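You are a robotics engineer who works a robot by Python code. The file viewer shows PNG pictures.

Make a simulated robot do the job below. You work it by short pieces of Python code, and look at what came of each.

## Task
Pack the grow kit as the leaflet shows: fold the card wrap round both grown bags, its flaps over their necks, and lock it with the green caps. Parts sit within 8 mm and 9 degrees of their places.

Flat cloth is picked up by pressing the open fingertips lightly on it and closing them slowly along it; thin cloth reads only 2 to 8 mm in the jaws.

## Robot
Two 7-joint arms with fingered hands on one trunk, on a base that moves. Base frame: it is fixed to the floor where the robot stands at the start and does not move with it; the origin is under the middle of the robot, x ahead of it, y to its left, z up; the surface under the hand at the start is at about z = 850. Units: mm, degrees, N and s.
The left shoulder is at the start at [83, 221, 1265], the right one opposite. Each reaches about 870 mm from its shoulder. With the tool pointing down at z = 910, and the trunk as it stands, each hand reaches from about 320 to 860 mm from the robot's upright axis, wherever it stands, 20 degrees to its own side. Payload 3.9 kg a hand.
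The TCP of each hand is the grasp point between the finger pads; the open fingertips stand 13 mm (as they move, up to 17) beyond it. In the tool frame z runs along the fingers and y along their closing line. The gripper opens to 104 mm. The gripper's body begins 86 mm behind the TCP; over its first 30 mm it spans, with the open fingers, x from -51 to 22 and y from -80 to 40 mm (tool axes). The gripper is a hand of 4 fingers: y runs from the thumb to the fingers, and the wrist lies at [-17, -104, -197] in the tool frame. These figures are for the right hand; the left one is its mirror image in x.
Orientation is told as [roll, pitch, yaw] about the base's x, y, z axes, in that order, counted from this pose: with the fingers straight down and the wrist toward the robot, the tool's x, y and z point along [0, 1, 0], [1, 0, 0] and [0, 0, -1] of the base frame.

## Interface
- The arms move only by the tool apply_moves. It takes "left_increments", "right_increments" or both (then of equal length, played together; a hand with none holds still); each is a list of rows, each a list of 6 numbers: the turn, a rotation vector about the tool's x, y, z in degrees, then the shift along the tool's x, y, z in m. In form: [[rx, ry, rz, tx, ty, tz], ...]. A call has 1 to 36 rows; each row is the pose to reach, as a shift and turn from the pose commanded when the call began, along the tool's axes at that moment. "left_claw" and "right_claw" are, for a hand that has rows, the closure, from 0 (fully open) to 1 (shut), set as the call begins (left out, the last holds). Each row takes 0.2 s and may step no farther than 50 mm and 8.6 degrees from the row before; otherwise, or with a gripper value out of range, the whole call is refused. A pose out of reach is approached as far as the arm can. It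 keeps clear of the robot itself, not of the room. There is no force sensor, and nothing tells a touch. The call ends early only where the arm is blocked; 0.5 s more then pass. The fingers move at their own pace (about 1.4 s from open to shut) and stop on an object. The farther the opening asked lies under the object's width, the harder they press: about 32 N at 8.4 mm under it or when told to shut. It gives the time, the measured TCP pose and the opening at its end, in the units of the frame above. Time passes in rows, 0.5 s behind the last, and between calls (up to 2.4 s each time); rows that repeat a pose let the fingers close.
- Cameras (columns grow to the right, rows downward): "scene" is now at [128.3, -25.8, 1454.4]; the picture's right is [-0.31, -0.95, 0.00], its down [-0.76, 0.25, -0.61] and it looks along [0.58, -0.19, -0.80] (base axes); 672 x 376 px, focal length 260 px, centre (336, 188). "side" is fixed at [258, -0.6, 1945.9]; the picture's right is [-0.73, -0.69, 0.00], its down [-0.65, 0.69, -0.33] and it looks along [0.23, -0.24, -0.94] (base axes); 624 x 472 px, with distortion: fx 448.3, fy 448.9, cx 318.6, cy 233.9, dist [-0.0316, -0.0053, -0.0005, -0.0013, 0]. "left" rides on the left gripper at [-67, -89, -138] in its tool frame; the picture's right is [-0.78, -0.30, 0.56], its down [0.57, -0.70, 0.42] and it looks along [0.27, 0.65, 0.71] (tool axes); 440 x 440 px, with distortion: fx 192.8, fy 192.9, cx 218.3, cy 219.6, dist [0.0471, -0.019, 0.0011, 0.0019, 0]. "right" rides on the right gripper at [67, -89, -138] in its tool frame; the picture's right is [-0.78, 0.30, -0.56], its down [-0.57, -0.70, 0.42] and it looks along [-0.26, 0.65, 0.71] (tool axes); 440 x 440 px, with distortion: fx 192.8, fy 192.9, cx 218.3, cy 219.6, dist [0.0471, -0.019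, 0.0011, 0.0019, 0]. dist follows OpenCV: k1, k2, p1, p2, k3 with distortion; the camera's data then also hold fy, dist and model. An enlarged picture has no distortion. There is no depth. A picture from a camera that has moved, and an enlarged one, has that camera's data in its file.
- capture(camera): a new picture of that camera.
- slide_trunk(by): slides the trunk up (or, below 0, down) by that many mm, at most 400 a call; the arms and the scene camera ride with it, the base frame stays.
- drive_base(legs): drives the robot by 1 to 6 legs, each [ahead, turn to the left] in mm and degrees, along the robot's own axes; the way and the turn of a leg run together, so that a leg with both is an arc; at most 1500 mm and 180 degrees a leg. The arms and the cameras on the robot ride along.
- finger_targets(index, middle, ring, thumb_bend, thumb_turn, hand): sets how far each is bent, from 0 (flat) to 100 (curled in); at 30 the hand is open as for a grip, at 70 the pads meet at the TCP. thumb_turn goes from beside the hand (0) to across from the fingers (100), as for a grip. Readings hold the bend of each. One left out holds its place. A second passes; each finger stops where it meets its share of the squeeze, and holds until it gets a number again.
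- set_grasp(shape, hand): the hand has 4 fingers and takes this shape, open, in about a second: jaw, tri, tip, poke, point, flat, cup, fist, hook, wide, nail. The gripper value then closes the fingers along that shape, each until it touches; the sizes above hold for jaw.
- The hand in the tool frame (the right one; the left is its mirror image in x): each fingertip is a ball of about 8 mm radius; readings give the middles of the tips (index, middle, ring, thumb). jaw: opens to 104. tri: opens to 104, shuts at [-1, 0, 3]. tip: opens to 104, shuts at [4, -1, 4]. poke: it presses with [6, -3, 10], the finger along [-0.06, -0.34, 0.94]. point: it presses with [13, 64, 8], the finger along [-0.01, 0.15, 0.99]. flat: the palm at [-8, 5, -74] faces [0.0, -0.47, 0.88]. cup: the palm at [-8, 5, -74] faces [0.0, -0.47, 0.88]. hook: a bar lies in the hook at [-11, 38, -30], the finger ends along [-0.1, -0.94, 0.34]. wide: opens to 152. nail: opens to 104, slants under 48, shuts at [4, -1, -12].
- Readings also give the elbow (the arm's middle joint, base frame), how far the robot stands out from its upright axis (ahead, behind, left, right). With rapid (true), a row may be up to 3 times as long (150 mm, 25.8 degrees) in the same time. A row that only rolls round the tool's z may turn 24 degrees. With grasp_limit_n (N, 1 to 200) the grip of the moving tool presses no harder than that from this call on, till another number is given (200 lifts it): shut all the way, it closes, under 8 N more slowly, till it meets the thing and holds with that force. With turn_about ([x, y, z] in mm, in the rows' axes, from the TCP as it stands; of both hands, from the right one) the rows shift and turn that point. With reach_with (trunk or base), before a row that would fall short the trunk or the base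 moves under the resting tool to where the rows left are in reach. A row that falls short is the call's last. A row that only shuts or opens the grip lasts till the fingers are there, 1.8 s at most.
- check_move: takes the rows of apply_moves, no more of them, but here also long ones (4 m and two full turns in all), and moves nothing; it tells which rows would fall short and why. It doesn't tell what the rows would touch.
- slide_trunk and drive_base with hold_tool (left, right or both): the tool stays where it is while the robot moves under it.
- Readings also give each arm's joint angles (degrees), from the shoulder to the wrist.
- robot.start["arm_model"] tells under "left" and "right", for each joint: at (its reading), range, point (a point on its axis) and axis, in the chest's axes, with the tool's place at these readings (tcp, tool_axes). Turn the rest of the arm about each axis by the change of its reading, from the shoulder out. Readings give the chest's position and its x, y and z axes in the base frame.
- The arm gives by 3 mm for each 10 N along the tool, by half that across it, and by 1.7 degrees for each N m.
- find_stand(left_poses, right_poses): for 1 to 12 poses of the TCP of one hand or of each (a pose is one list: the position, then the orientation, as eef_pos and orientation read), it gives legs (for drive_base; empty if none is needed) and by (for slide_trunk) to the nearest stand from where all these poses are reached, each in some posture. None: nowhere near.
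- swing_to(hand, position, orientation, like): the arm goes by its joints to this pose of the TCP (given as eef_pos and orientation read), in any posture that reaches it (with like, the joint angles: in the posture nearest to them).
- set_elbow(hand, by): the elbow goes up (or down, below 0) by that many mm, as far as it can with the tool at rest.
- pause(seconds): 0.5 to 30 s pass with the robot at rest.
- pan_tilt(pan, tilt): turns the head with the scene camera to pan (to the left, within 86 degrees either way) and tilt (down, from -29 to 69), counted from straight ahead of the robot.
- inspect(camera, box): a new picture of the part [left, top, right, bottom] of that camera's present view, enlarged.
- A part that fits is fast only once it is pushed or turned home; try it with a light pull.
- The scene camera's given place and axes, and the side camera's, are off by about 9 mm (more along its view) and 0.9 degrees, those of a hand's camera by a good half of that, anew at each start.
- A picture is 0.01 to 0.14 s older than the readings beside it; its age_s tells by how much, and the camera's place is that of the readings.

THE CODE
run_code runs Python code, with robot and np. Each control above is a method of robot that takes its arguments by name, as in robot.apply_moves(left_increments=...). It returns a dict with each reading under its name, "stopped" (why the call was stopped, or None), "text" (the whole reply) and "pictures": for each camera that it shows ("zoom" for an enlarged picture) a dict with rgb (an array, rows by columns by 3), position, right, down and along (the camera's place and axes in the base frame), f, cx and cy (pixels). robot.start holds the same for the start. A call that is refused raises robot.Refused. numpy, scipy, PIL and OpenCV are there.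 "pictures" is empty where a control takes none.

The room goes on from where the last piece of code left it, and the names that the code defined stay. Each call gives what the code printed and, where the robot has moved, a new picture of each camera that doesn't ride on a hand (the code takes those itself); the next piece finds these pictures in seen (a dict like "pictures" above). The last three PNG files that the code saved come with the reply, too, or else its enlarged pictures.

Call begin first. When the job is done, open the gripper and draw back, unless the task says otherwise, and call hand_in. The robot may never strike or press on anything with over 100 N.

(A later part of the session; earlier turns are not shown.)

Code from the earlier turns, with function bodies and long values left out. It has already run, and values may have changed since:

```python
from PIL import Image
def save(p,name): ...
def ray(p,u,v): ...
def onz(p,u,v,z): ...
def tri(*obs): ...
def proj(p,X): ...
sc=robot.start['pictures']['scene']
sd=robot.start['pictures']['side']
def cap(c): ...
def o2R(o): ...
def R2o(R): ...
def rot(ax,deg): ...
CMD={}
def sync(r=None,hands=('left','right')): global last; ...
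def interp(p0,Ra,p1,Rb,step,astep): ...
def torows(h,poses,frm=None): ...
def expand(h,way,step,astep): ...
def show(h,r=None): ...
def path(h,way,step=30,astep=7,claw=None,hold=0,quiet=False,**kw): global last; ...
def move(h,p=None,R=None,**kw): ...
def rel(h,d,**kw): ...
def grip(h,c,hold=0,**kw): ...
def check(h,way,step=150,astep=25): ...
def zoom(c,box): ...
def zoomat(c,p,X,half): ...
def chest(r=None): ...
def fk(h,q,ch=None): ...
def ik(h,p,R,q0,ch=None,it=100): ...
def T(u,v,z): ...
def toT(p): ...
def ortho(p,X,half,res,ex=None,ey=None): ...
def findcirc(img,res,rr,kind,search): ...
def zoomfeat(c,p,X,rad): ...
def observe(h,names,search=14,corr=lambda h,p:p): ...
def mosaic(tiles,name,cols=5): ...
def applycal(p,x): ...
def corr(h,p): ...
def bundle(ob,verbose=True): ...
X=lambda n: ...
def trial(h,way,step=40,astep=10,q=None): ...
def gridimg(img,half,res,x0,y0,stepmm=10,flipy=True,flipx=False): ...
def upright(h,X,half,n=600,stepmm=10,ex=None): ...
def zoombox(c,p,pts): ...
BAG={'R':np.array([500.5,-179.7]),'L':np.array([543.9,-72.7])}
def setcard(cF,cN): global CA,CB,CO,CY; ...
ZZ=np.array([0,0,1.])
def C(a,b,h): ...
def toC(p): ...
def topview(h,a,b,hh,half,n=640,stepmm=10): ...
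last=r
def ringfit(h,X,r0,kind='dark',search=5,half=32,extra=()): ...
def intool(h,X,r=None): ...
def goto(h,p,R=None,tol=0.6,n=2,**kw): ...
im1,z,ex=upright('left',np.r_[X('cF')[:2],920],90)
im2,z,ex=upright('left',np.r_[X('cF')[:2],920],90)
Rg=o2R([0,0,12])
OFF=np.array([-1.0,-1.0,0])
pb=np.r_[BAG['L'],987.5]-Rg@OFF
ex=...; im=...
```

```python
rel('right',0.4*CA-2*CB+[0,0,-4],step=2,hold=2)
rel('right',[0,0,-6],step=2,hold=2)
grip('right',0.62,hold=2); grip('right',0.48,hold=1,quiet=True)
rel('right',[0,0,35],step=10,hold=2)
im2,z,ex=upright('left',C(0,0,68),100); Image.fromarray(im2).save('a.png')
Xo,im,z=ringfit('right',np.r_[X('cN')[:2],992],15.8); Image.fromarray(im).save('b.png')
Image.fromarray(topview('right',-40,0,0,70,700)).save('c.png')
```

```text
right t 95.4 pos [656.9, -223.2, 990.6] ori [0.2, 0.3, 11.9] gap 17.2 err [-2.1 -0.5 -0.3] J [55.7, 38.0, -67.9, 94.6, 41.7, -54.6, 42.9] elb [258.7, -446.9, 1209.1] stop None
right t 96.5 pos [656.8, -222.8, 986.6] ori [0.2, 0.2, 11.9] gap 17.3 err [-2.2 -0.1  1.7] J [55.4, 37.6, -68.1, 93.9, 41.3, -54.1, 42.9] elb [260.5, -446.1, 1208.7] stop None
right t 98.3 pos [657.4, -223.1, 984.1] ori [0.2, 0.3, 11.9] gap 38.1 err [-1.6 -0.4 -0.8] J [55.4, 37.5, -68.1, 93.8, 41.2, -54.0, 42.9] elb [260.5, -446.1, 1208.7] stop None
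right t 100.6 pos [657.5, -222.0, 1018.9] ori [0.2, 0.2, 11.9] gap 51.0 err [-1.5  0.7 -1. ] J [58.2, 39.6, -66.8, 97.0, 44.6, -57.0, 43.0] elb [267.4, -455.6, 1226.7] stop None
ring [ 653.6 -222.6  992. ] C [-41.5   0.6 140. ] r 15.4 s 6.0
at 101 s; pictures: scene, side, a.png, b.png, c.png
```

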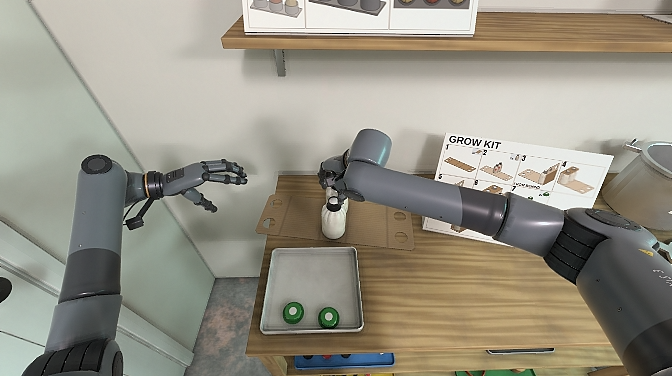

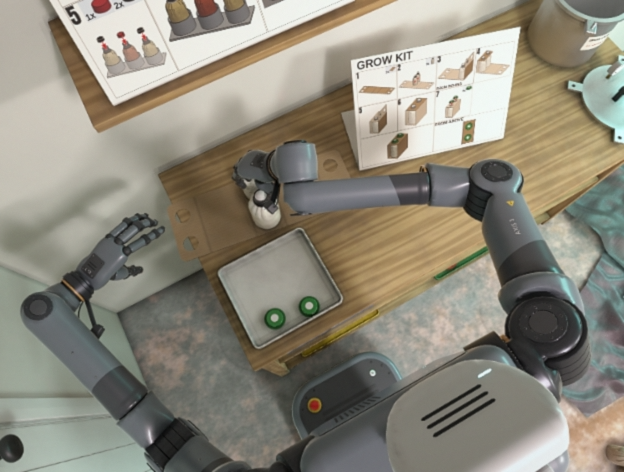

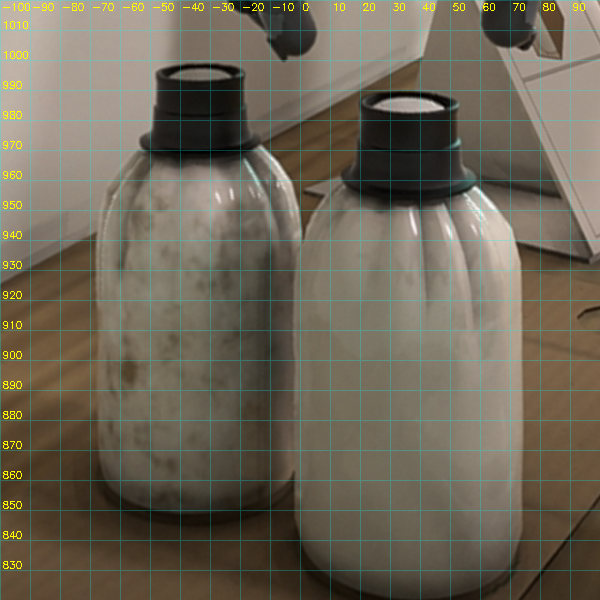

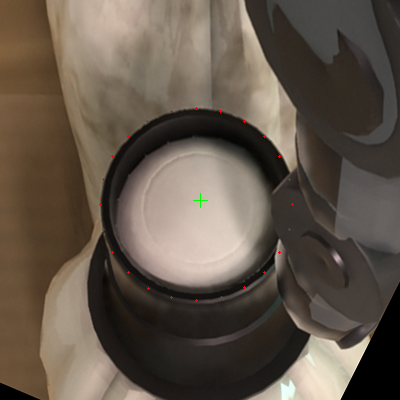

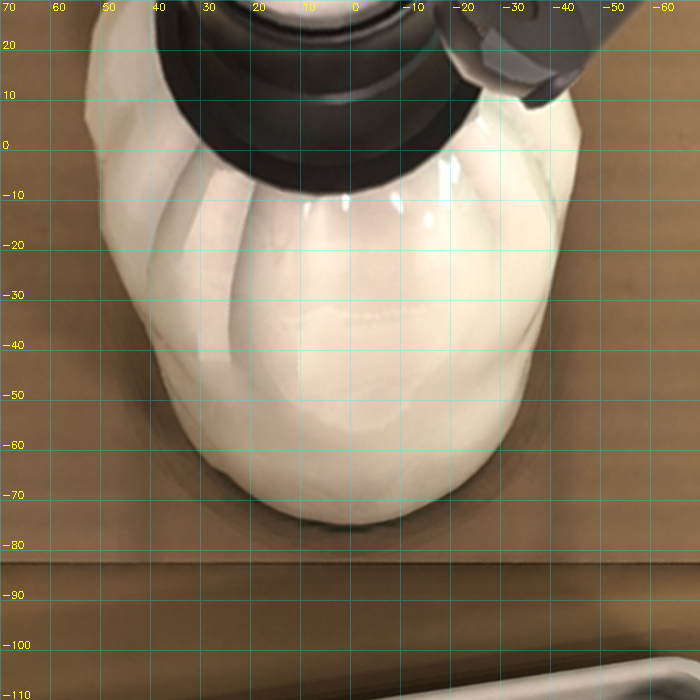

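```python
def RC(roll=0,pitch=0,yaw=0): return rot(ZZ,CY)@o2R([roll,pitch,yaw])
rel('right',[0,0,30],quiet=True)
way=[(C(-150,-100,215),RC(0,-15,35)),(C(-190,-75,190),RC(0,-38,25))]
trial('right',way); print(check('right',way))
path('right',way,claw=0.8,hold=1)
r=robot.set_grasp(shape='point',hand='left'); last=r; print(r['left_fingertips'],r['left_bend'])
save(cap('right'),'a.png'); p=cap('scene'); save(zoombox('scene',p,[np.array(last['left_eef_pos'])+d for d in ([0,-60,80],[0,260,-80])]),'b.png')
p=cap('side'); save(zoombox('side',p,[np.array(last['left_eef_pos'])+d for d in ([60,-60,0],[-100,220,0],[60,220,0],[-100,-60,0])]),'c.png')
```

```text
q [ 31.  68. -57. 136.  17. -52.  61.] e 0.0 0.0 elbT [ 269. -469. 1229.] wristT [ 445. -167. 1230.]
 q [  2.  49. -55. 130. -44. -47.  79.] e 0.0 0.0 elbT [ 167. -424. 1113.] wristT [ 346. -131. 1133.]
every row is in reach
right fingertips at the last pose, as now bent (base frame): [[515.0, -216.0, 1060.0], [515.0, -237.0, 1060.0], [447.0, -255.0, 1081.0], [460.0, -225.0, 1019.0]]
right t 103.9 pos [486.5, -225.6, 1043.2] ori [0.2, -37.8, -1.2] gap 21.1 err [-0.5 -0.7  1.2] J [6.7, 53.1, -58.6, 130.4, -43.6, -49.9, 83.8] elb [30.6, -478.6, 1129.5] stop None
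[[-13.5, 63.5, -0.1], [10.9, -7.7, -51.0], [29.7, -10.0, -55.1], [-20.2, 33.3, -26.8]] [29.0, 96.0, 96.0, 94.0, 84.0]
at 106 s; pictures: scene, side, a.png, b.png, c.png
```

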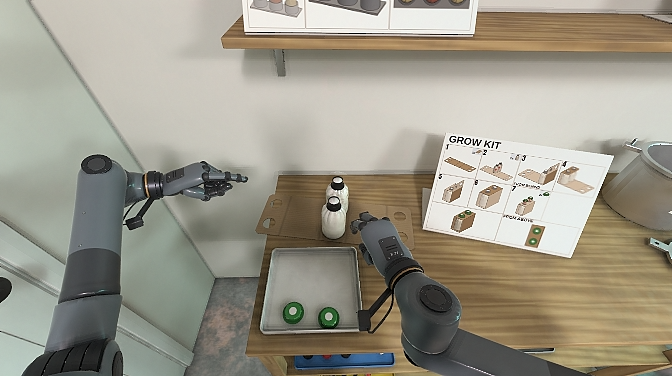

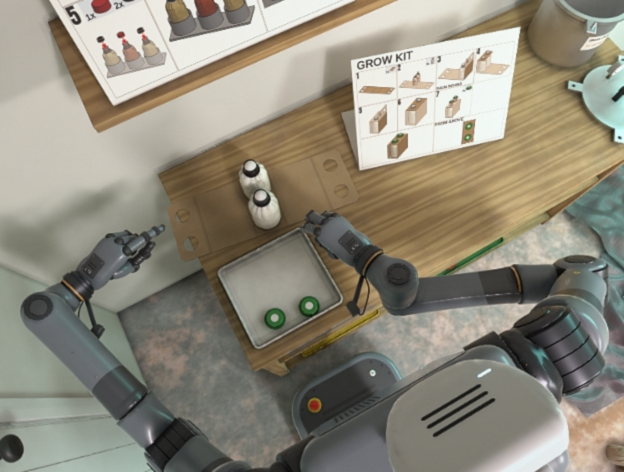

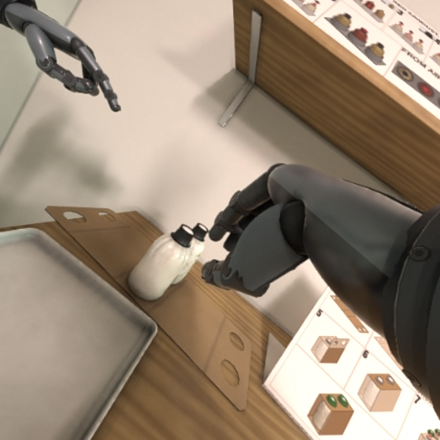

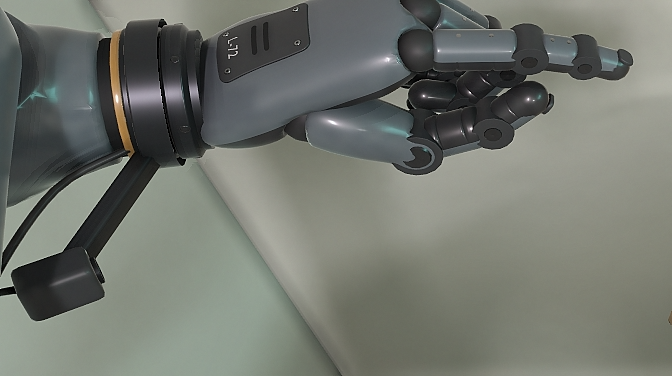

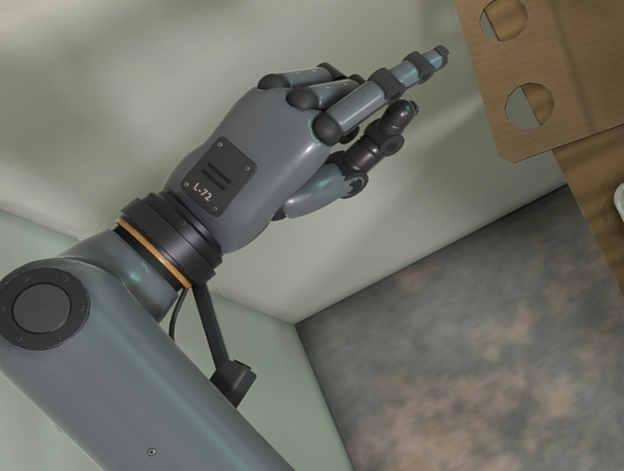

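```python
r=robot.finger_targets(index=30,middle=96,ring=96,thumb_bend=30,thumb_turn=98,hand='left'); last=r; print(r['left_fingertips'],r['left_bend'])
print('knob',toT(tri((sd,10,447),(sc,15,195))[0]))
def tippose(h,P,R,i=0): return (np.array(P)-R@np.array(last[h+'_fingertips'][i]),R)
def arc(th,rho,side=1,off=10): 
    t=np.radians(th); return C(0,side*(41+rho*np.cos(t)+off*np.sin(t)),-1+rho*np.sin(t)-off*np.cos(t))
def trial(h,way,dz=0,q=None):
    q=np.array(last[h+'_joint angles']) if q is None else q; c,Cc=chest()
    for p,R in way:
        q,ep,er,pts=ik(h,np.array(p,float),R,q,ch=(c+[0,0,dz],Cc),it=60); print(' q',q.round(0),'e %.1f %.1f'%(ep,er),'elbT',toT(pts[3]).round(0),'wristT',toT(pts[5]).round(0))
    return q
way=[tippose('left',C(0,290,60),RC(-70)),tippose('left',C(0,270,-16),RC(-78)),tippose('left',C(0,228,-16),RC(-78)),tippose('left',arc(30,180),RC(-78)),tippose('left',arc(60,180),RC(-75)),tippose('left',arc(90,185),RC(-65)),tippose('left',C(0,-10,135),RC(-35))]
for dz in (0,-100,-160): print(dz); trial('left',way,dz)
```

```text
[[-11.7, 59.3, 2.6], [11.2, -11.3, -49.6], [28.7, -14.1, -55.4], [-3.8, -55.6, 2.8]] [30.0, 96.0, 96.0, 33.0, 96.0]
knob [ 413.5  644.  1045.2]
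0
 q [ 44.  30.  19.  16.  89. -80. -32.] e 23.6 0.8 elbT [ 368.  344. 1175.] wristT [611. 491. 966.]
 q [ 39.  24.  28.  16.  89. -81. -35.] e 75.6 3.6 elbT [ 351.  330. 1144.] wristT [574. 454. 901.]
 q [ 40.  21.  27.  16.  89. -78. -36.] e 59.7 2.9 elbT [ 355.  315. 1140.] wristT [581. 420. 891.]
 q [ 53.  27.  32.   4.  80. -78. -38.] e 35.4 5.4 elbT [ 396.  326. 1206.] wristT [637. 431. 971.]
 q [  49.   83.  105.   45. -118.   25.  -89.] e 1215.3 148.1 elbT [ 215.  505. 1347.] wristT [  79.  780. 1499.]
 q [  18.   22.  -10.   73.  -90.   52. -170.] e 7.7 11.4 elbT [ 262.  320. 1075.] wristT [ 599.  262. 1094.]
 q [  52.   50.  -66.   83. -106.   27. -135.] e 0.0 0.0 elbT [ 364.  393. 1224.] wristT [ 584.  147. 1134.]
-100
 q [ 30.  30.  15.  54.  93. -79.  -7.] e 0.0 0.0 elbT [ 314.  359. 1028.] wristT [627. 503. 953.]
 q [ 43.  27.  25.  19.  89. -83. -27.] e 15.3 0.9 elbT [ 363.  339. 1064.] wristT [613. 480. 859.]
 q [ 47.  25.  29.  12.  83. -81. -31.] e 0.0 0.0 elbT [ 378.  326. 1077.] wristT [620. 446. 850.]
 q [  14.  145.   75.    4.  162. -113. -170.] e 1019.0 114.1 elbT [ 103.  367. 1471.] wristT [ 108.  594. 1736.]
 q [ -64.  145.   79.    4.  162. -113. -170.] e 547.6 178.6 elbT [ 301.  397. 1373.] wristT [ 487.  668. 1491.]
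 q [ -64.  145.   81.    4.  162. -113. -100.] e 570.0 107.0 elbT [ 301.  397. 1374.] wristT [ 489.  667. 1491.]
 q [ -64.  145.   78.    4.  162. -113. -137.] e 652.7 124.7 elbT [ 301.  397. 1373.] wristT [ 486.  669. 1491.]
-160
 q [ 27.  33.  14.  66.  95. -79.   4.] e 0.0 0.0 elbT [299. 374. 967.] wristT [627. 503. 953.]
 q [ 33.  28.  17.  45.  97. -81. -11.] e 0.0 0.0 elbT [325. 347. 969.] wristT [625. 487. 850.]
 q [ 26.  23.  14.  58.  96. -76.  -5.] e 0.0 0.0 elbT [299. 332. 941.] wristT [620. 446. 850.]
 q [ 21.  26.  10.  82.  95. -71.  14.] e 0.0 0.0 elbT [272. 346. 932.] wristT [617. 420. 946.]
 q [ 20.  29.   3.  99.  89. -63.  31.] e 0.0 0.0 elbT [269. 356. 936.] wristT [ 610.  357. 1026.]
 q [ 25.  34. -12. 110.  73. -57.  49.] e 0.0 0.0 elbT [291. 368. 957.] wristT [ 598.  262. 1094.]
 q [ 40.  40. -36. 112.  49. -64.  64.] e 0.0 0.0 elbT [ 345.  372. 1009.] wristT [ 584.  147. 1134.]
at 107 s; pictures: scene, side
```

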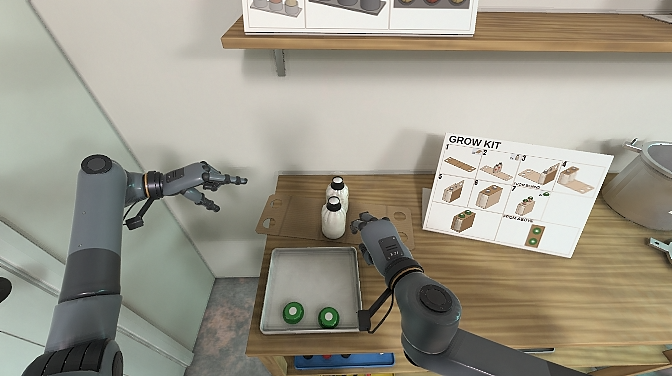

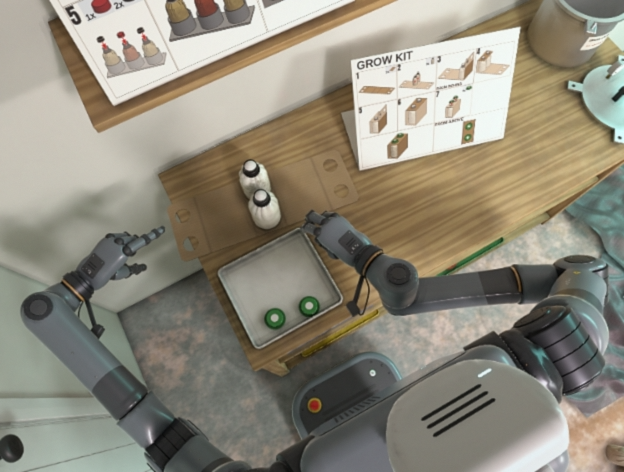

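```python
r=robot.slide_trunk(by=-160,hold_tool='both'); sync(r); print(r['stopped'],r['chest position']); show('left'); show('right')
r=robot.pan_tilt(pan=0,tilt=38); last=r
way=[tippose('left',C(0,295,100),RC(-70)),tippose('left',C(0,275,-16),RC(-78))]
print(check('left',way)[:200])
path('left',way,step=20,astep=6,hold=2)
def tipC(h,i=0): return toC(np.array(last[h+'_eef_pos'])+o2R(last[h+'_orientation'])@np.array(last[h+'_fingertips'][i]))
print('tip',tipC('left'),'thumb',tipC('left',3))
def profile(h,a,b,hh,half,n=640,stepmm=20):
    Xc=C(a,b,hh); p=corr(h,cap(h))
    z=corr(h,zoombox(h,p,[Xc+i*half*ZZ+j*half*CB for i in(-1,1) for j in(-1,1)]))
    img,back=ortho(z,Xc,half,2*half/n,-CB,-ZZ)
    return gridimg(img,half,2*half/n,b,hh,stepmm,flipx=True)
Image.fromarray(profile('right',0,140,60,170)).save('a.png'); save(cap('left'),'b.png')
```

```text
None [64.8, -22.2, 1243.1]
left t 108.5 pos [721.2, 40.5, 1038.7] ori [-0.2, -39.9, -84.8] gap 104.8 err [0. 0. 0.] J [22.5, 27.1, 22.0, 90.6, 92.9, -89.3, -57.9] elb [379.5, 242.0, 1023.2] stop None
right t 108.5 pos [486.1, -225.2, 1043.7] ori [0.2, -37.8, -1.2] gap 21.1 err [0. 0. 0.] J [13.3, 56.3, -55.9, 142.0, -29.3, -59.3, 75.0] elb [58.3, -490.1, 1072.7] stop None
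left hand would fall short: row 5 (row 5: the arm is stretched; short by 50.0 mm and 4.0 degrees; the last pose is in reach with the trunk moved by -200.0 mm; with reach_with the robot looks for a pla
!! None t: 113.8
left_eef_pos: [763.5, 43.0, 874.7]
left_orientation: [-74.6, -0.5, -26.2]
left_finger_gap: 104.7
left_shape: fingers
left_bend: [30.0, 96.0, 96.0, 30.0, 96.0]
left_fingertips: [[-11.7, 59.3, 2.6], [11.2, -11.3, -49.6], [28.7, -14.1, -55.4], [-3.6, -61.5, 0.5]]
left_joint angles: [47.4, 30.8, 23.0, 14.5, 87.5, -83.2, -28.4]
left_elbow: [472.7, 205.4, 1108.9]
left hand out of reach, approached as far as the arm can: row 18 (row 18: the arm is stretched; short by 11.0 mm and 1.0 degrees)
r
left t 113.8 pos [763.5, 43.0, 874.7] ori [-74.6, -0.5, -26.2] gap 104.7 err [0. 0. 0.] J [47.4, 30.8, 23.0, 14.5, 87.5, -83.2, -28.4] elb [472.7, 205.4, 1108.9] stop None
tip [ -0.9 281.8  33.8] thumb [-121.6  286.    25.5]
at 114 s; pictures: scene, side, a.png, b.png
```

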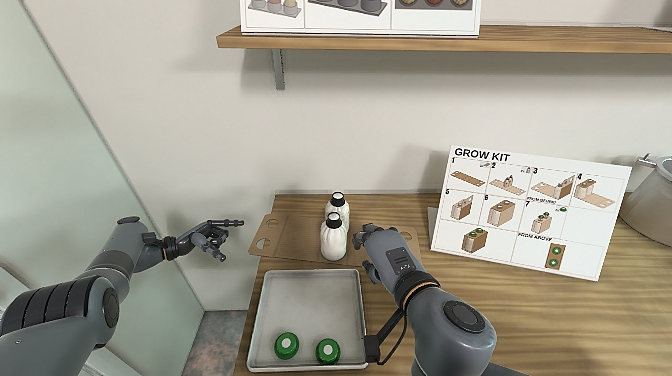

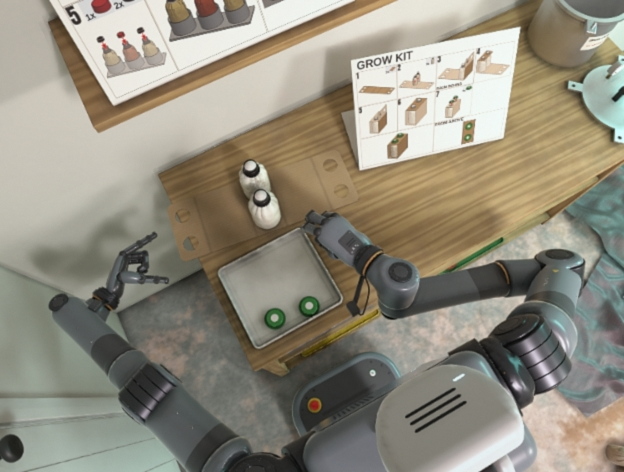

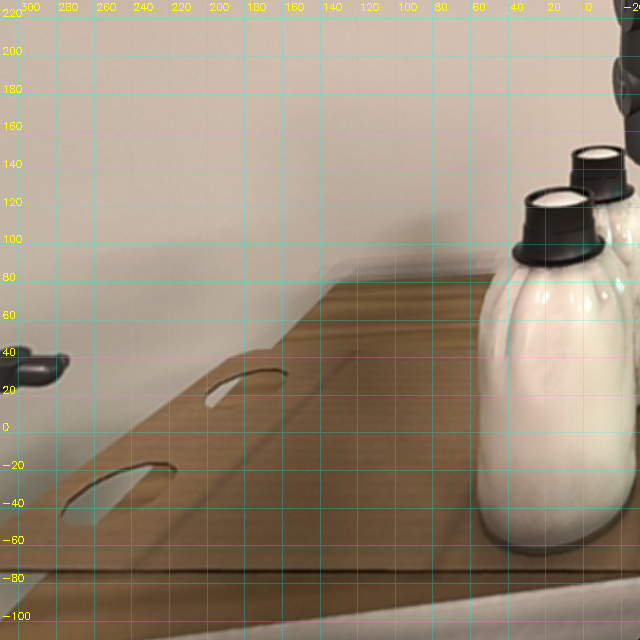

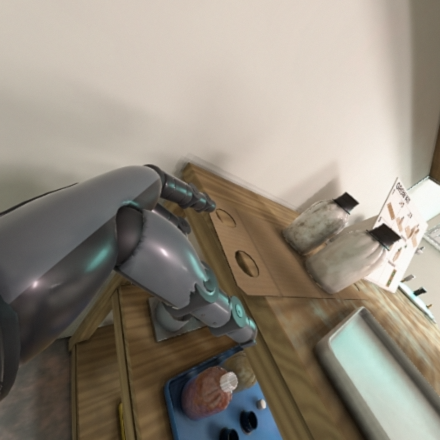

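```python
way=[(C(-140,-140,275),RC(0,-42,35))]
print(check('right',way)[:150])
if path('right',way,step=20):
    r=robot.slide_trunk(by=-90,hold_tool='left'); sync(r); print(r['stopped'],r['chest position']); show('left'); show('right')
    way=[tippose('left',C(0,265,-15),RC(-78))]
    print(check('left',way)[:200])
    path('left',way,step=15,astep=6,hold=2)
    print('tip',tipC('left'),'thumb',tipC('left',3))
    Image.fromarray(profile('right',0,140,60,170)).save('a.png'); save(cap('right'),'b.png')
```

```text
every row is in reach
right fingertips at the last pose, as now bent (base frame): [[518.0, -295.0, 1135.0], [521.0, -314.0, 1135.0], [468.0, -342.0, 
right t 117.5 pos [502.5, -305.8, 1126.1] ori [0.1, -41.8, 8.9] gap 21.1 err [-0.7 -0.5 -0.9] J [96.9, 102.3, -122.0, 139.2, -43.8, -29.8, 134.5] elb [39.0, -533.2, 1337.7] stop None
None [65.3, -22.0, 1225.3]
left t 120.9 pos [763.4, 44.0, 873.0] ori [-74.5, -0.3, -26.2] gap 104.7 err [0. 0. 0.] J [54.5, 33.5, 32.5, 2.7, 76.6, -83.5, -32.9] elb [484.4, 208.0, 1130.6] stop None
right t 120.9 pos [501.8, -305.9, 1110.6] ori [0.1, -41.9, 9.0] gap 21.1 err [0. 0. 0.] J [95.9, 102.0, -121.2, 139.1, -44.1, -30.1, 134.7] elb [37.3, -535.5, 1319.7] stop None
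left hand would fall short: row 1 (row 1: the arm is stretched; short by 30.0 mm and 2.0 degrees; the last pose is in reach with the trunk moved by -150.0 mm; with reach_with the robot looks for a pla
!! None t: 121.8
left_eef_pos: [759.2, 36.2, 855.4]
left_orientation: [-75.9, 0.2, -26.4]
left_finger_gap: 104.7
left_shape: fingers
left_bend: [30.0, 96.0, 96.0, 30.0, 96.0]
left_fingertips: [[-11.7, 59.3, 2.6], [11.2, -11.3, -49.6], [28.7, -14.1, -55.4], [-3.6, -61.5, 0.5]]
left_joint angles: [44.5, 29.0, 22.8, 19.4, 88.5, -83.1, -25.8]
left_elbow: [458.2, 201.7, 1078.5]
left hand out of reach, approached as far as the arm can: row 2 (row 2: the arm is stretched; short by 5.0 mm and 0.0 degrees)
right
left t 121.8 pos [759.2, 36.2, 855.4] ori [-75.9, 0.2, -26.4] gap 104.7 err [0. 0. 0.] J [44.5, 29.0, 22.8, 19.4, 88.5, -83.1, -25.8] elb [458.2, 201.7, 1078.5] stop None
tip [ -1.6 273.8  13.9] thumb [-122.4  278.3    6.9]
at 122 s; pictures: scene, side, a.png, b.png
```

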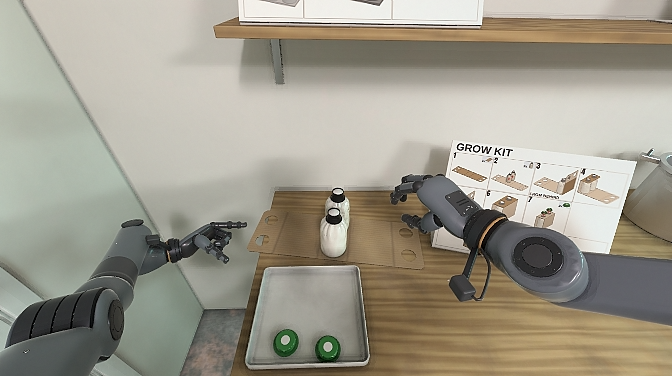

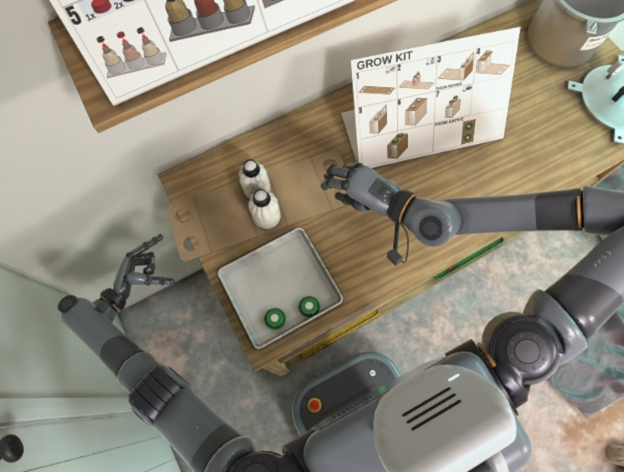

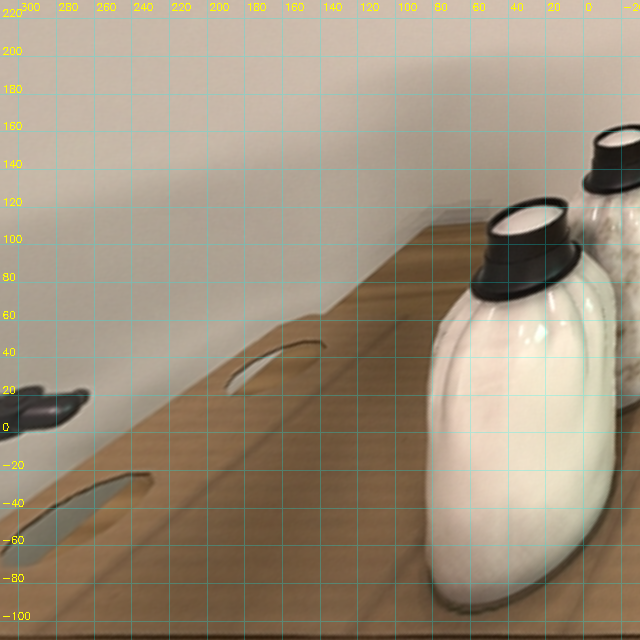

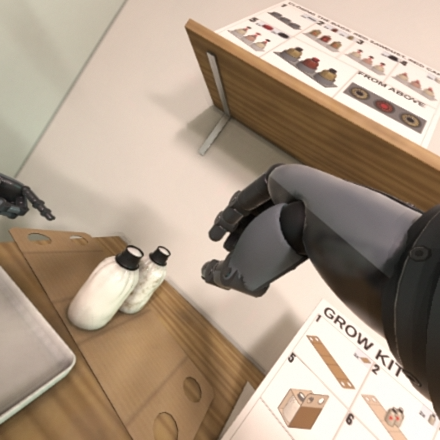

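```python
r=robot.slide_trunk(by=-80); sync(r); print(r['stopped'],r['chest position']); show('left'); show('right')
way=[tippose('left',C(0,262,-15),RC(-78))]
print(check('left',way)[:200])
path('left',way,step=15,astep=6,hold=2)
print('tip',tipC('left'),'thumb',tipC('left',3))
Image.fromarray(profile('right',0,140,60,170)).save('a.png'); save(cap('left'),'b.png')
```

```text
None [64.6, -22.9, 1145.1]
left t 123.3 pos [759.6, 36.5, 775.4] ori [-76.0, 0.1, -26.3] gap 104.7 err [0. 0. 0.] J [44.8, 29.0, 23.4, 19.0, 88.1, -83.2, -25.9] elb [462.5, 199.8, 998.9] stop None
right t 123.3 pos [503.7, -305.7, 1031.0] ori [0.1, -41.9, 9.0] gap 21.1 err [0. 0. 0.] J [96.0, 102.2, -121.1, 139.2, -43.7, -29.9, 134.3] elb [36.7, -532.9, 1241.8] stop None
every row is in reach
left fingertips at the last pose, as now bent (base frame): [[806.0, -6.0, 837.0], [768.0, 75.0, 825.0], [769.0, 84.0, 809.0], [700.0, 50.0, 828.0]]
left t 124.8 pos [755.9, 24.4, 826.6] ori [-77.9, -0.1, -26.1] gap 104.7 err [0.7 0.1 0.5] J [30.0, 22.8, 23.3, 54.7, 89.2, -82.5, -5.0] elb [407.8, 206.0, 936.7] stop None
tip [  0.6 262.4 -14.4] thumb [-120.2  266.1  -22.1]
at 125 s; pictures: scene, side, a.png, b.png
```

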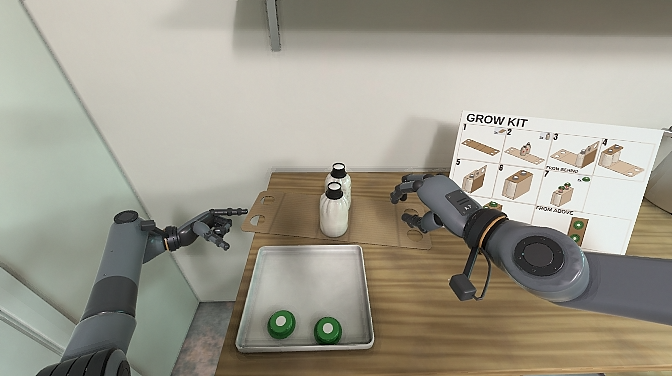

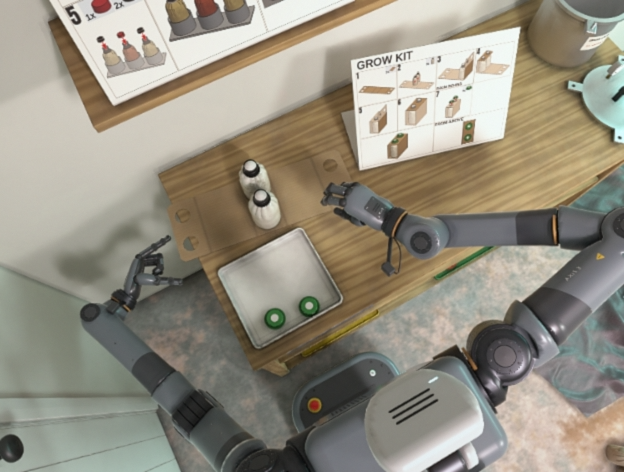

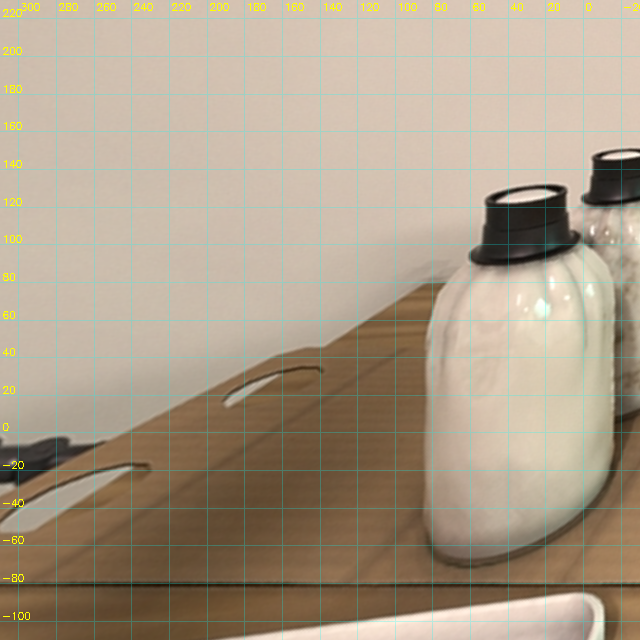

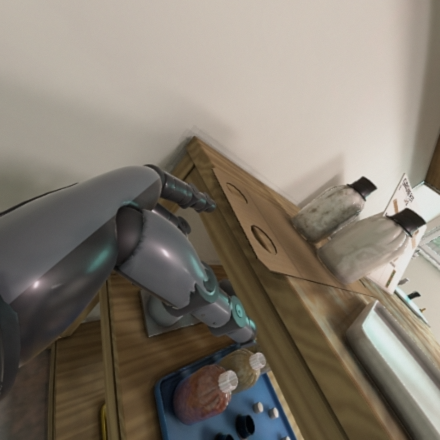

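```python
RL=RC(-78)
way=[tippose('left',P,RL) for P in [C(0,228,-15),C(0,228,0),arc(10,184),arc(20,182),arc(30,180)]]
path('left',way,step=6,hold=2)
print('tip',tipC('left'))
Image.fromarray(profile('right',-83,110,90,150)).save('a.png'); Image.fromarray(profile('scene',-83,110,90,150)).save('b.png')
```

```text
left t 130.7 pos [728.9, -29.1, 920.8] ori [-78.0, -0.1, -26.0] gap 109.1 err [ 0.3  0.5 -0.7] J [22.8, 17.4, 19.6, 84.6, 84.8, -79.0, 16.8] elb [373.3, 198.0, 903.6] stop None
tip [  4.1 203.7  81.7]
at 131 s; pictures: scene, side, a.png, b.png
```

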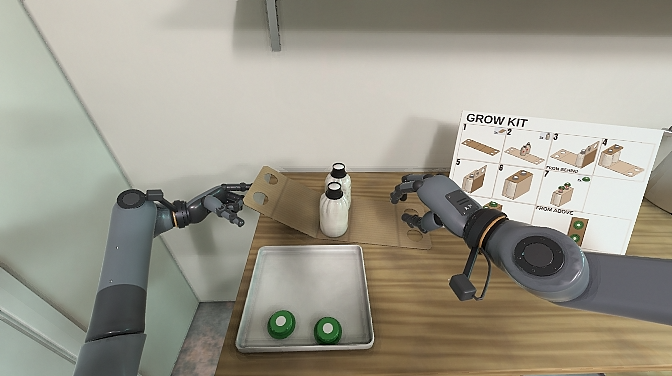

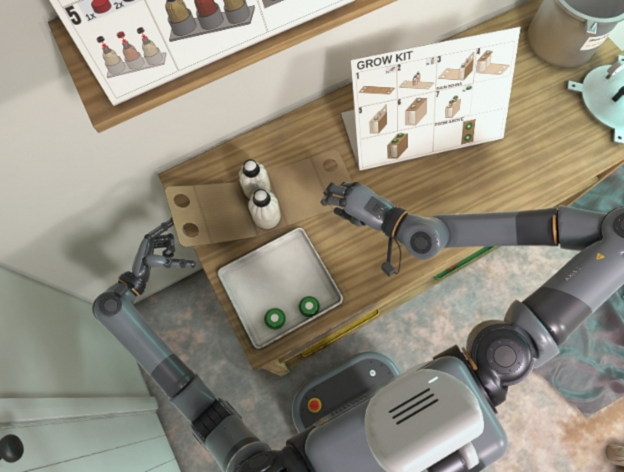

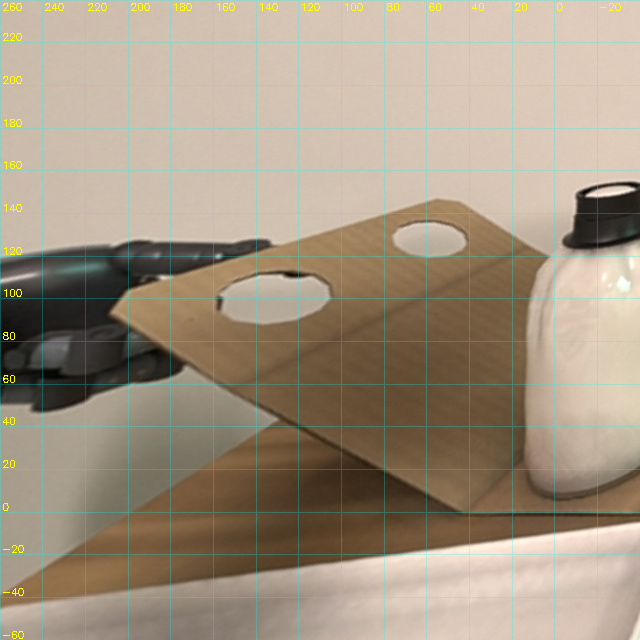

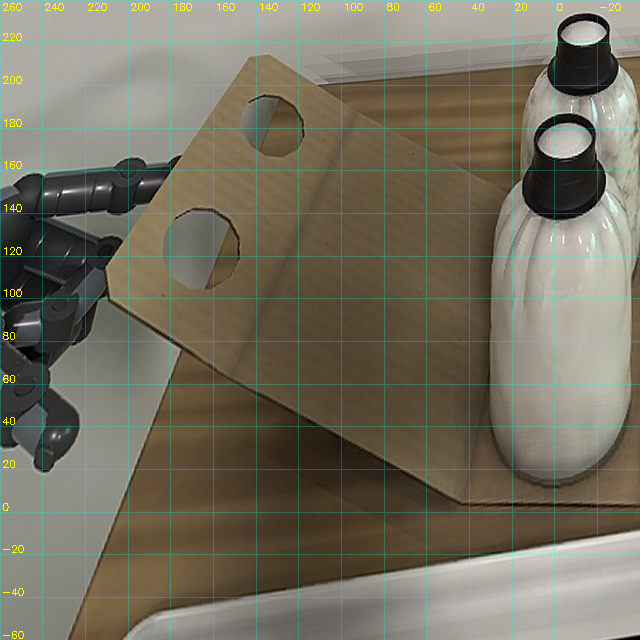

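```python
print(last['left_fingertips'],last['left_bend'])
way=[tippose('left',P,RL) for P in [arc(22,178),arc(14,178)]]
path('left',way,step=6,hold=3)
print('tip',tipC('left'))
Image.fromarray(profile('right',-83,110,90,150)).save('a.png'); Image.fromarray(profile('scene',-83,110,90,150)).save('b.png')
```

```text
[[-13.4, 63.4, 1.2], [11.2, -11.3, -49.6], [28.7, -14.1, -55.4], [-3.6, -61.5, 0.5]] [27.0, 96.0, 96.0, 30.0, 96.0]
left t 133.4 pos [730.6, -15.4, 870.1] ori [-78.0, -0.2, -26.1] gap 105.3 err [-0.2  0.5 -1.4] J [22.8, 17.6, 20.5, 76.3, 86.4, -79.3, 8.3] elb [370.1, 200.0, 902.9] stop None
tip [ -4.6 215.3  29.3]
at 133 s; pictures: scene, side, a.png, b.png
```

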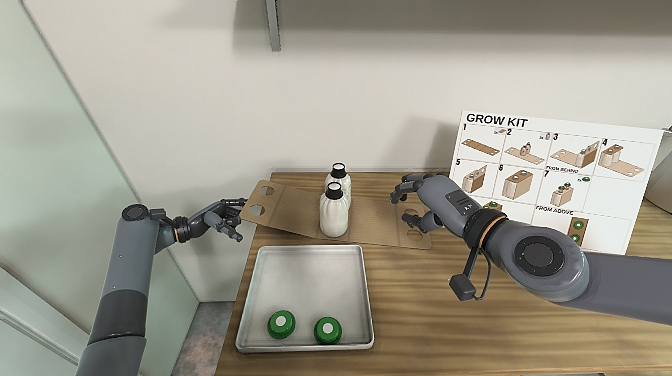

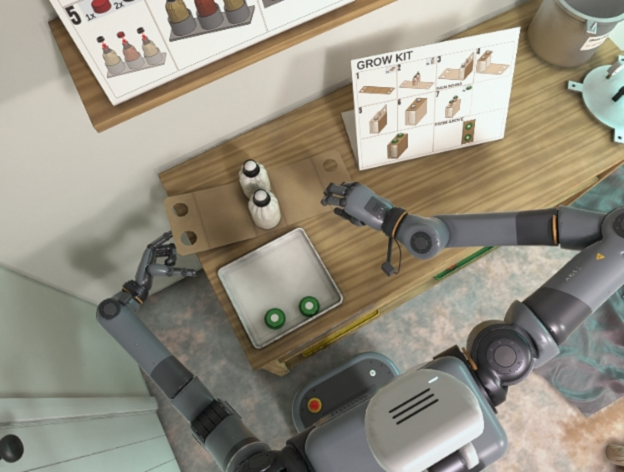

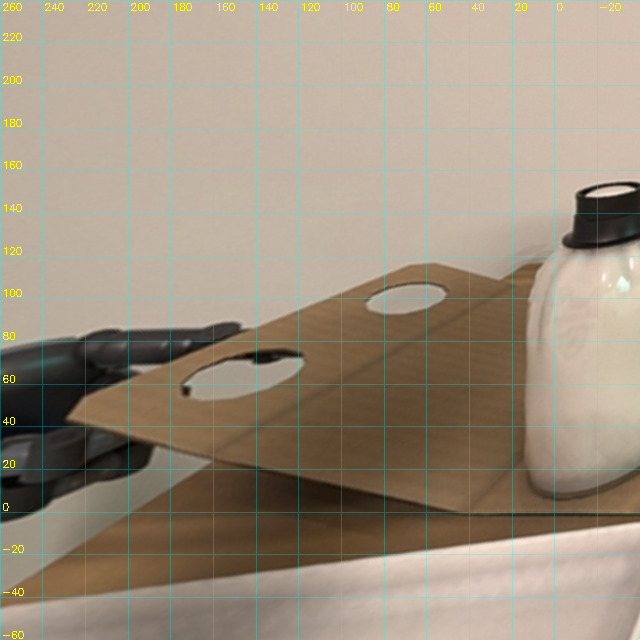

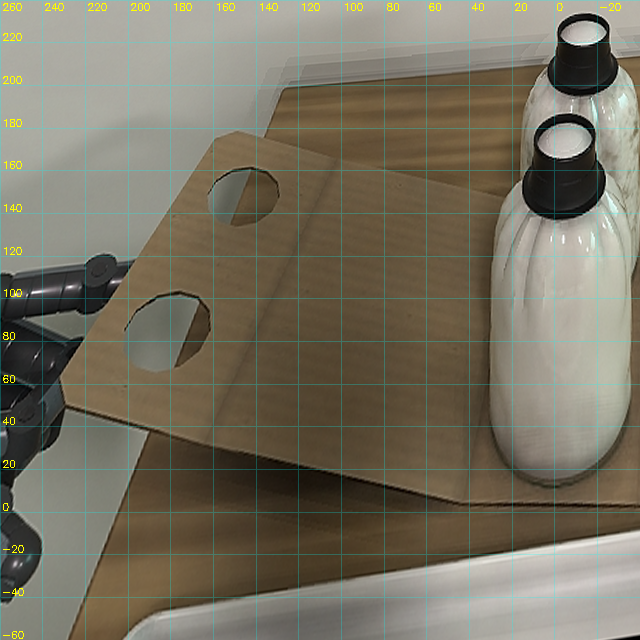

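```python
TIP={'left':np.array([-12.6,59.5,3.0]),'right':np.array([12.0,59.5,3.0])}
def tippose(h,P,R,i=0): return (np.array(P)-R@TIP[h],R)
way=[tippose('left',arc(th,178),RC(-78+max(0,th-50)*0.25)) for th in range(20,81,10)]
print(check('left',way)[:100])
path('left',way,step=7,hold=2)
print('tip',tipC('left'),last['left_bend'])
Image.fromarray(profile('right',-83,60,110,130)).save('a.png'); Image.fromarray(profile('scene',-83,60,130,150)).save('b.png')
```

```text
every row is in reach
left fingertips at the last pose, as now bent (base frame): [[727.0, -167.0, 1
left t 140.5 pos [676.5, -134.8, 1015.6] ori [-71.0, -0.1, -26.0] gap 110.8 err [0.1 0.7 1.9] J [23.7, 14.0, 5.9, 107.2, 68.3, -73.7, 39.6] elb [367.6, 176.4, 901.1] stop None
tip [  5.5  85.2 176.2] [26.0, 96.0, 96.0, 30.0, 96.0]
at 141 s; pictures: scene, side, a.png, b.png
```

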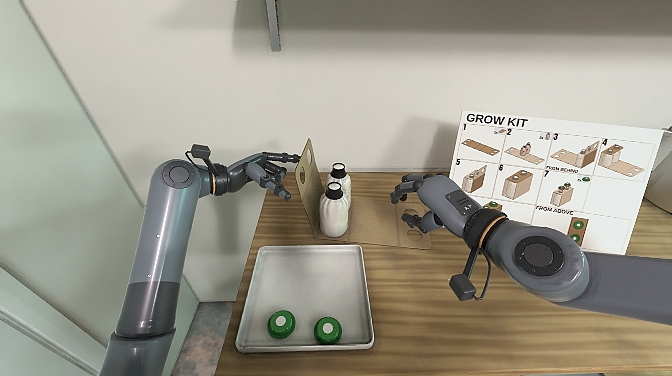

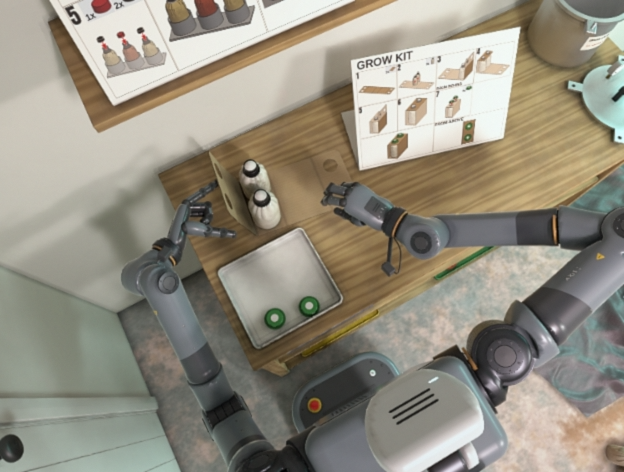

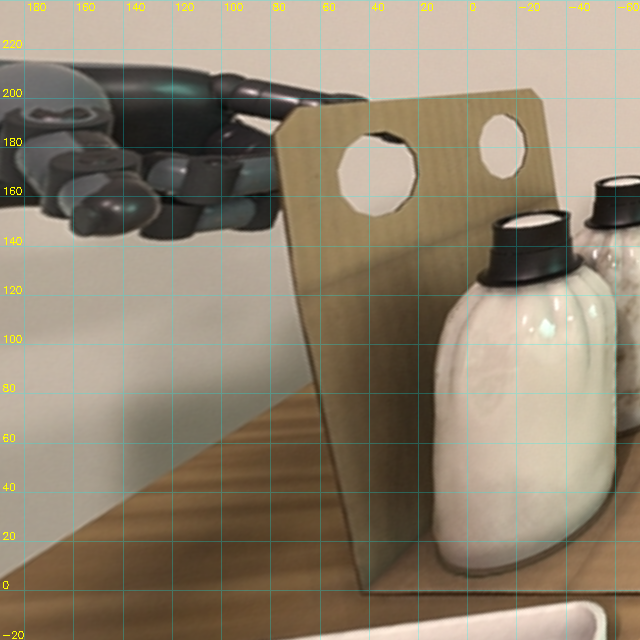

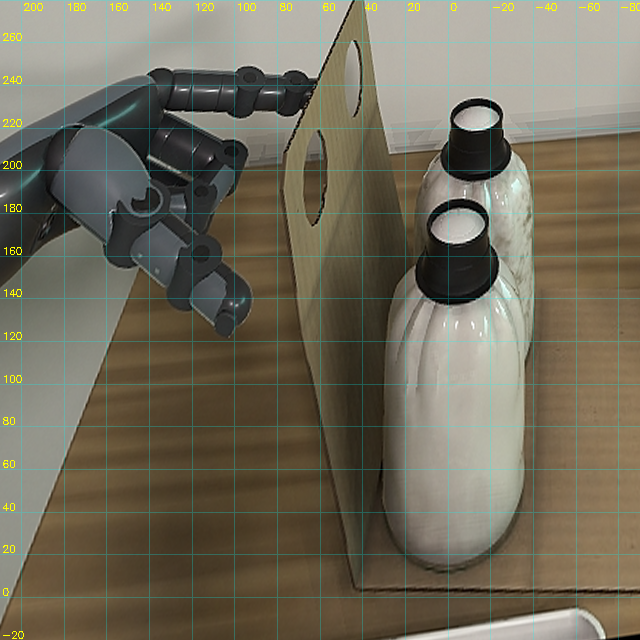

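```python
def flap(psi,s,hb,hh=122.5,side=1,off=9):
    t=np.radians(psi); return C(0,side*(hb+s*np.cos(t)+off*np.sin(t)),hh+s*np.sin(t)-off*np.cos(t))
im0=profile('right',-83,10,130,90,stepmm=10)
way=[tippose('left',arc(86,182),RC(-69)),tippose('left',flap(96,61,38),RC(-66)),tippose('left',flap(110,60,36),RC(-63))]
path('left',way,step=4,hold=2)
print('tip',tipC('left'),last['left_bend'])
mosaic([im0,profile('right',-83,10,130,90,stepmm=10)],'a.png',2); Image.fromarray(profile('scene',-83,20,150,130)).save('b.png')
```

```text
left t 144.2 pos [651.9, -184.2, 1025.2] ori [-63.4, -0.1, -25.8] gap 111.1 err [0.4 2.  1.1] J [26.3, 12.3, -2.9, 111.1, 56.2, -73.8, 46.3] elb [370.3, 154.4, 905.1] stop None
tip [  5.2  28.7 185.1] [25.0, 96.0, 96.0, 30.0, 96.0]
at 144 s; pictures: scene, side, a.png, b.png
```

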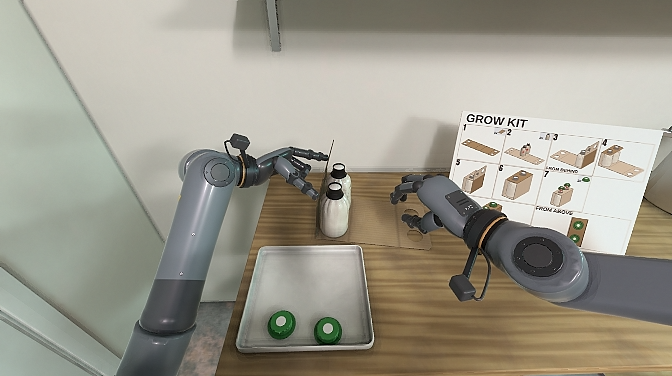

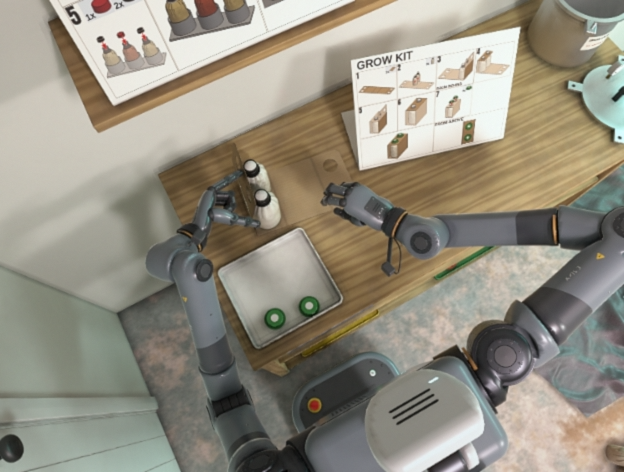

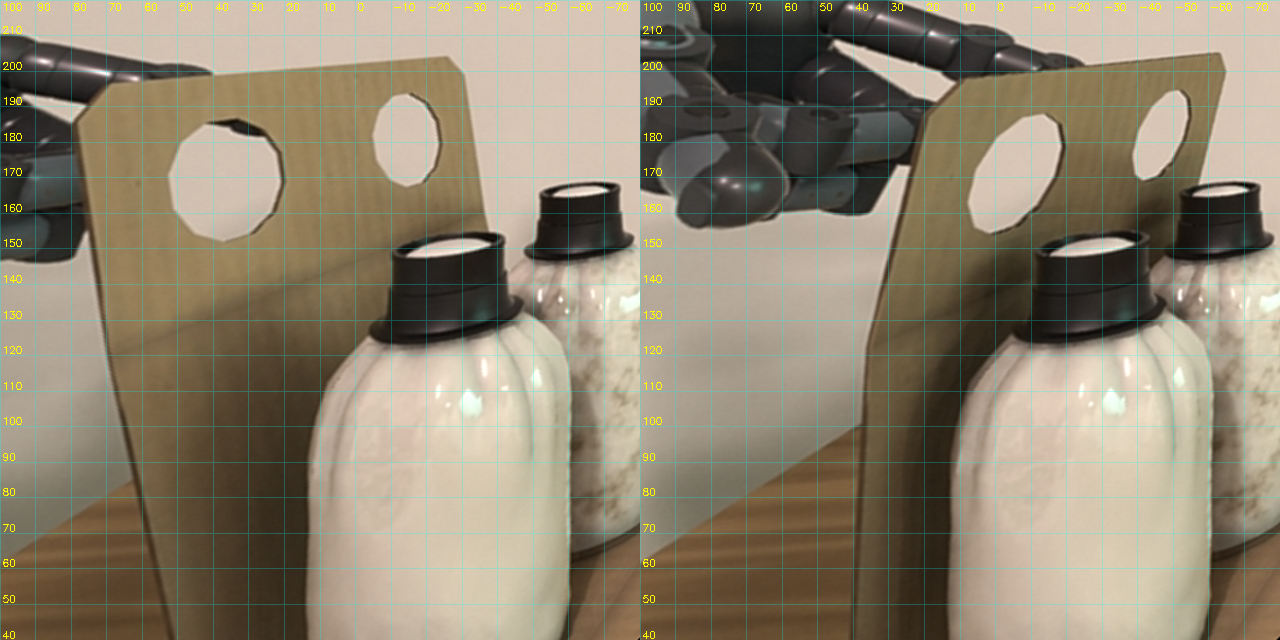

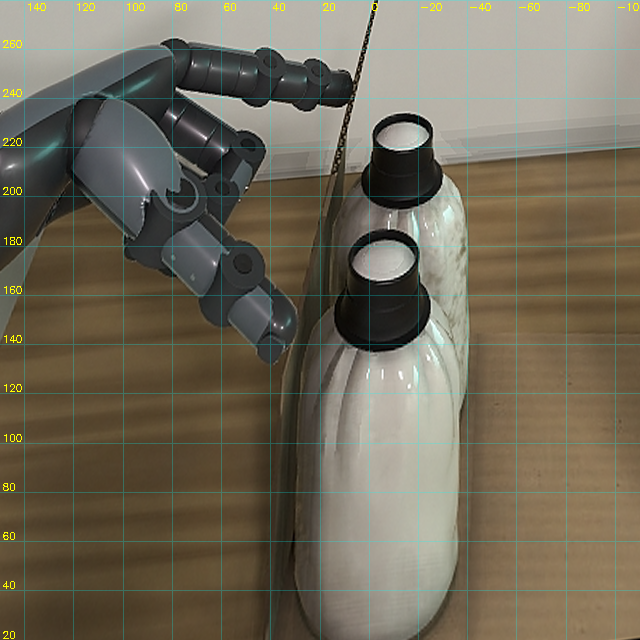

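```python
way=[tippose('left',flap(122,59,36)-3*CA,RC(-55)),tippose('left',flap(135,58,36)-3*CA,RC(-46)),tippose('left',flap(148,57,36)-3*CA,RC(-38))]
path('left',way,step=3,astep=3,hold=2)
print('tip',tipC('left'),last['left_bend'])
mosaic([im0,profile('right',-83,10,130,90,stepmm=10)],'a.png',2); Image.fromarray(profile('scene',-83,20,170,110)).save('b.png')
p=corr('left',cap('left')); save(zoomfeat('left',p,C(0,0,140),100),'c.png')
```

```text
left t 147.1 pos [638.3, -209.8, 1007.9] ori [-38.3, -0.3, -26.1] gap 111.8 err [1.9 0.3 0.9] J [34.6, 17.8, -16.8, 112.1, 40.3, -82.6, 50.7] elb [409.7, 155.7, 935.2] stop None
tip [  4.2  -5.1 164.4] [25.0, 96.0, 96.0, 30.0, 96.0]
at 147 s; pictures: scene, side, a.png, b.png, c.png
```

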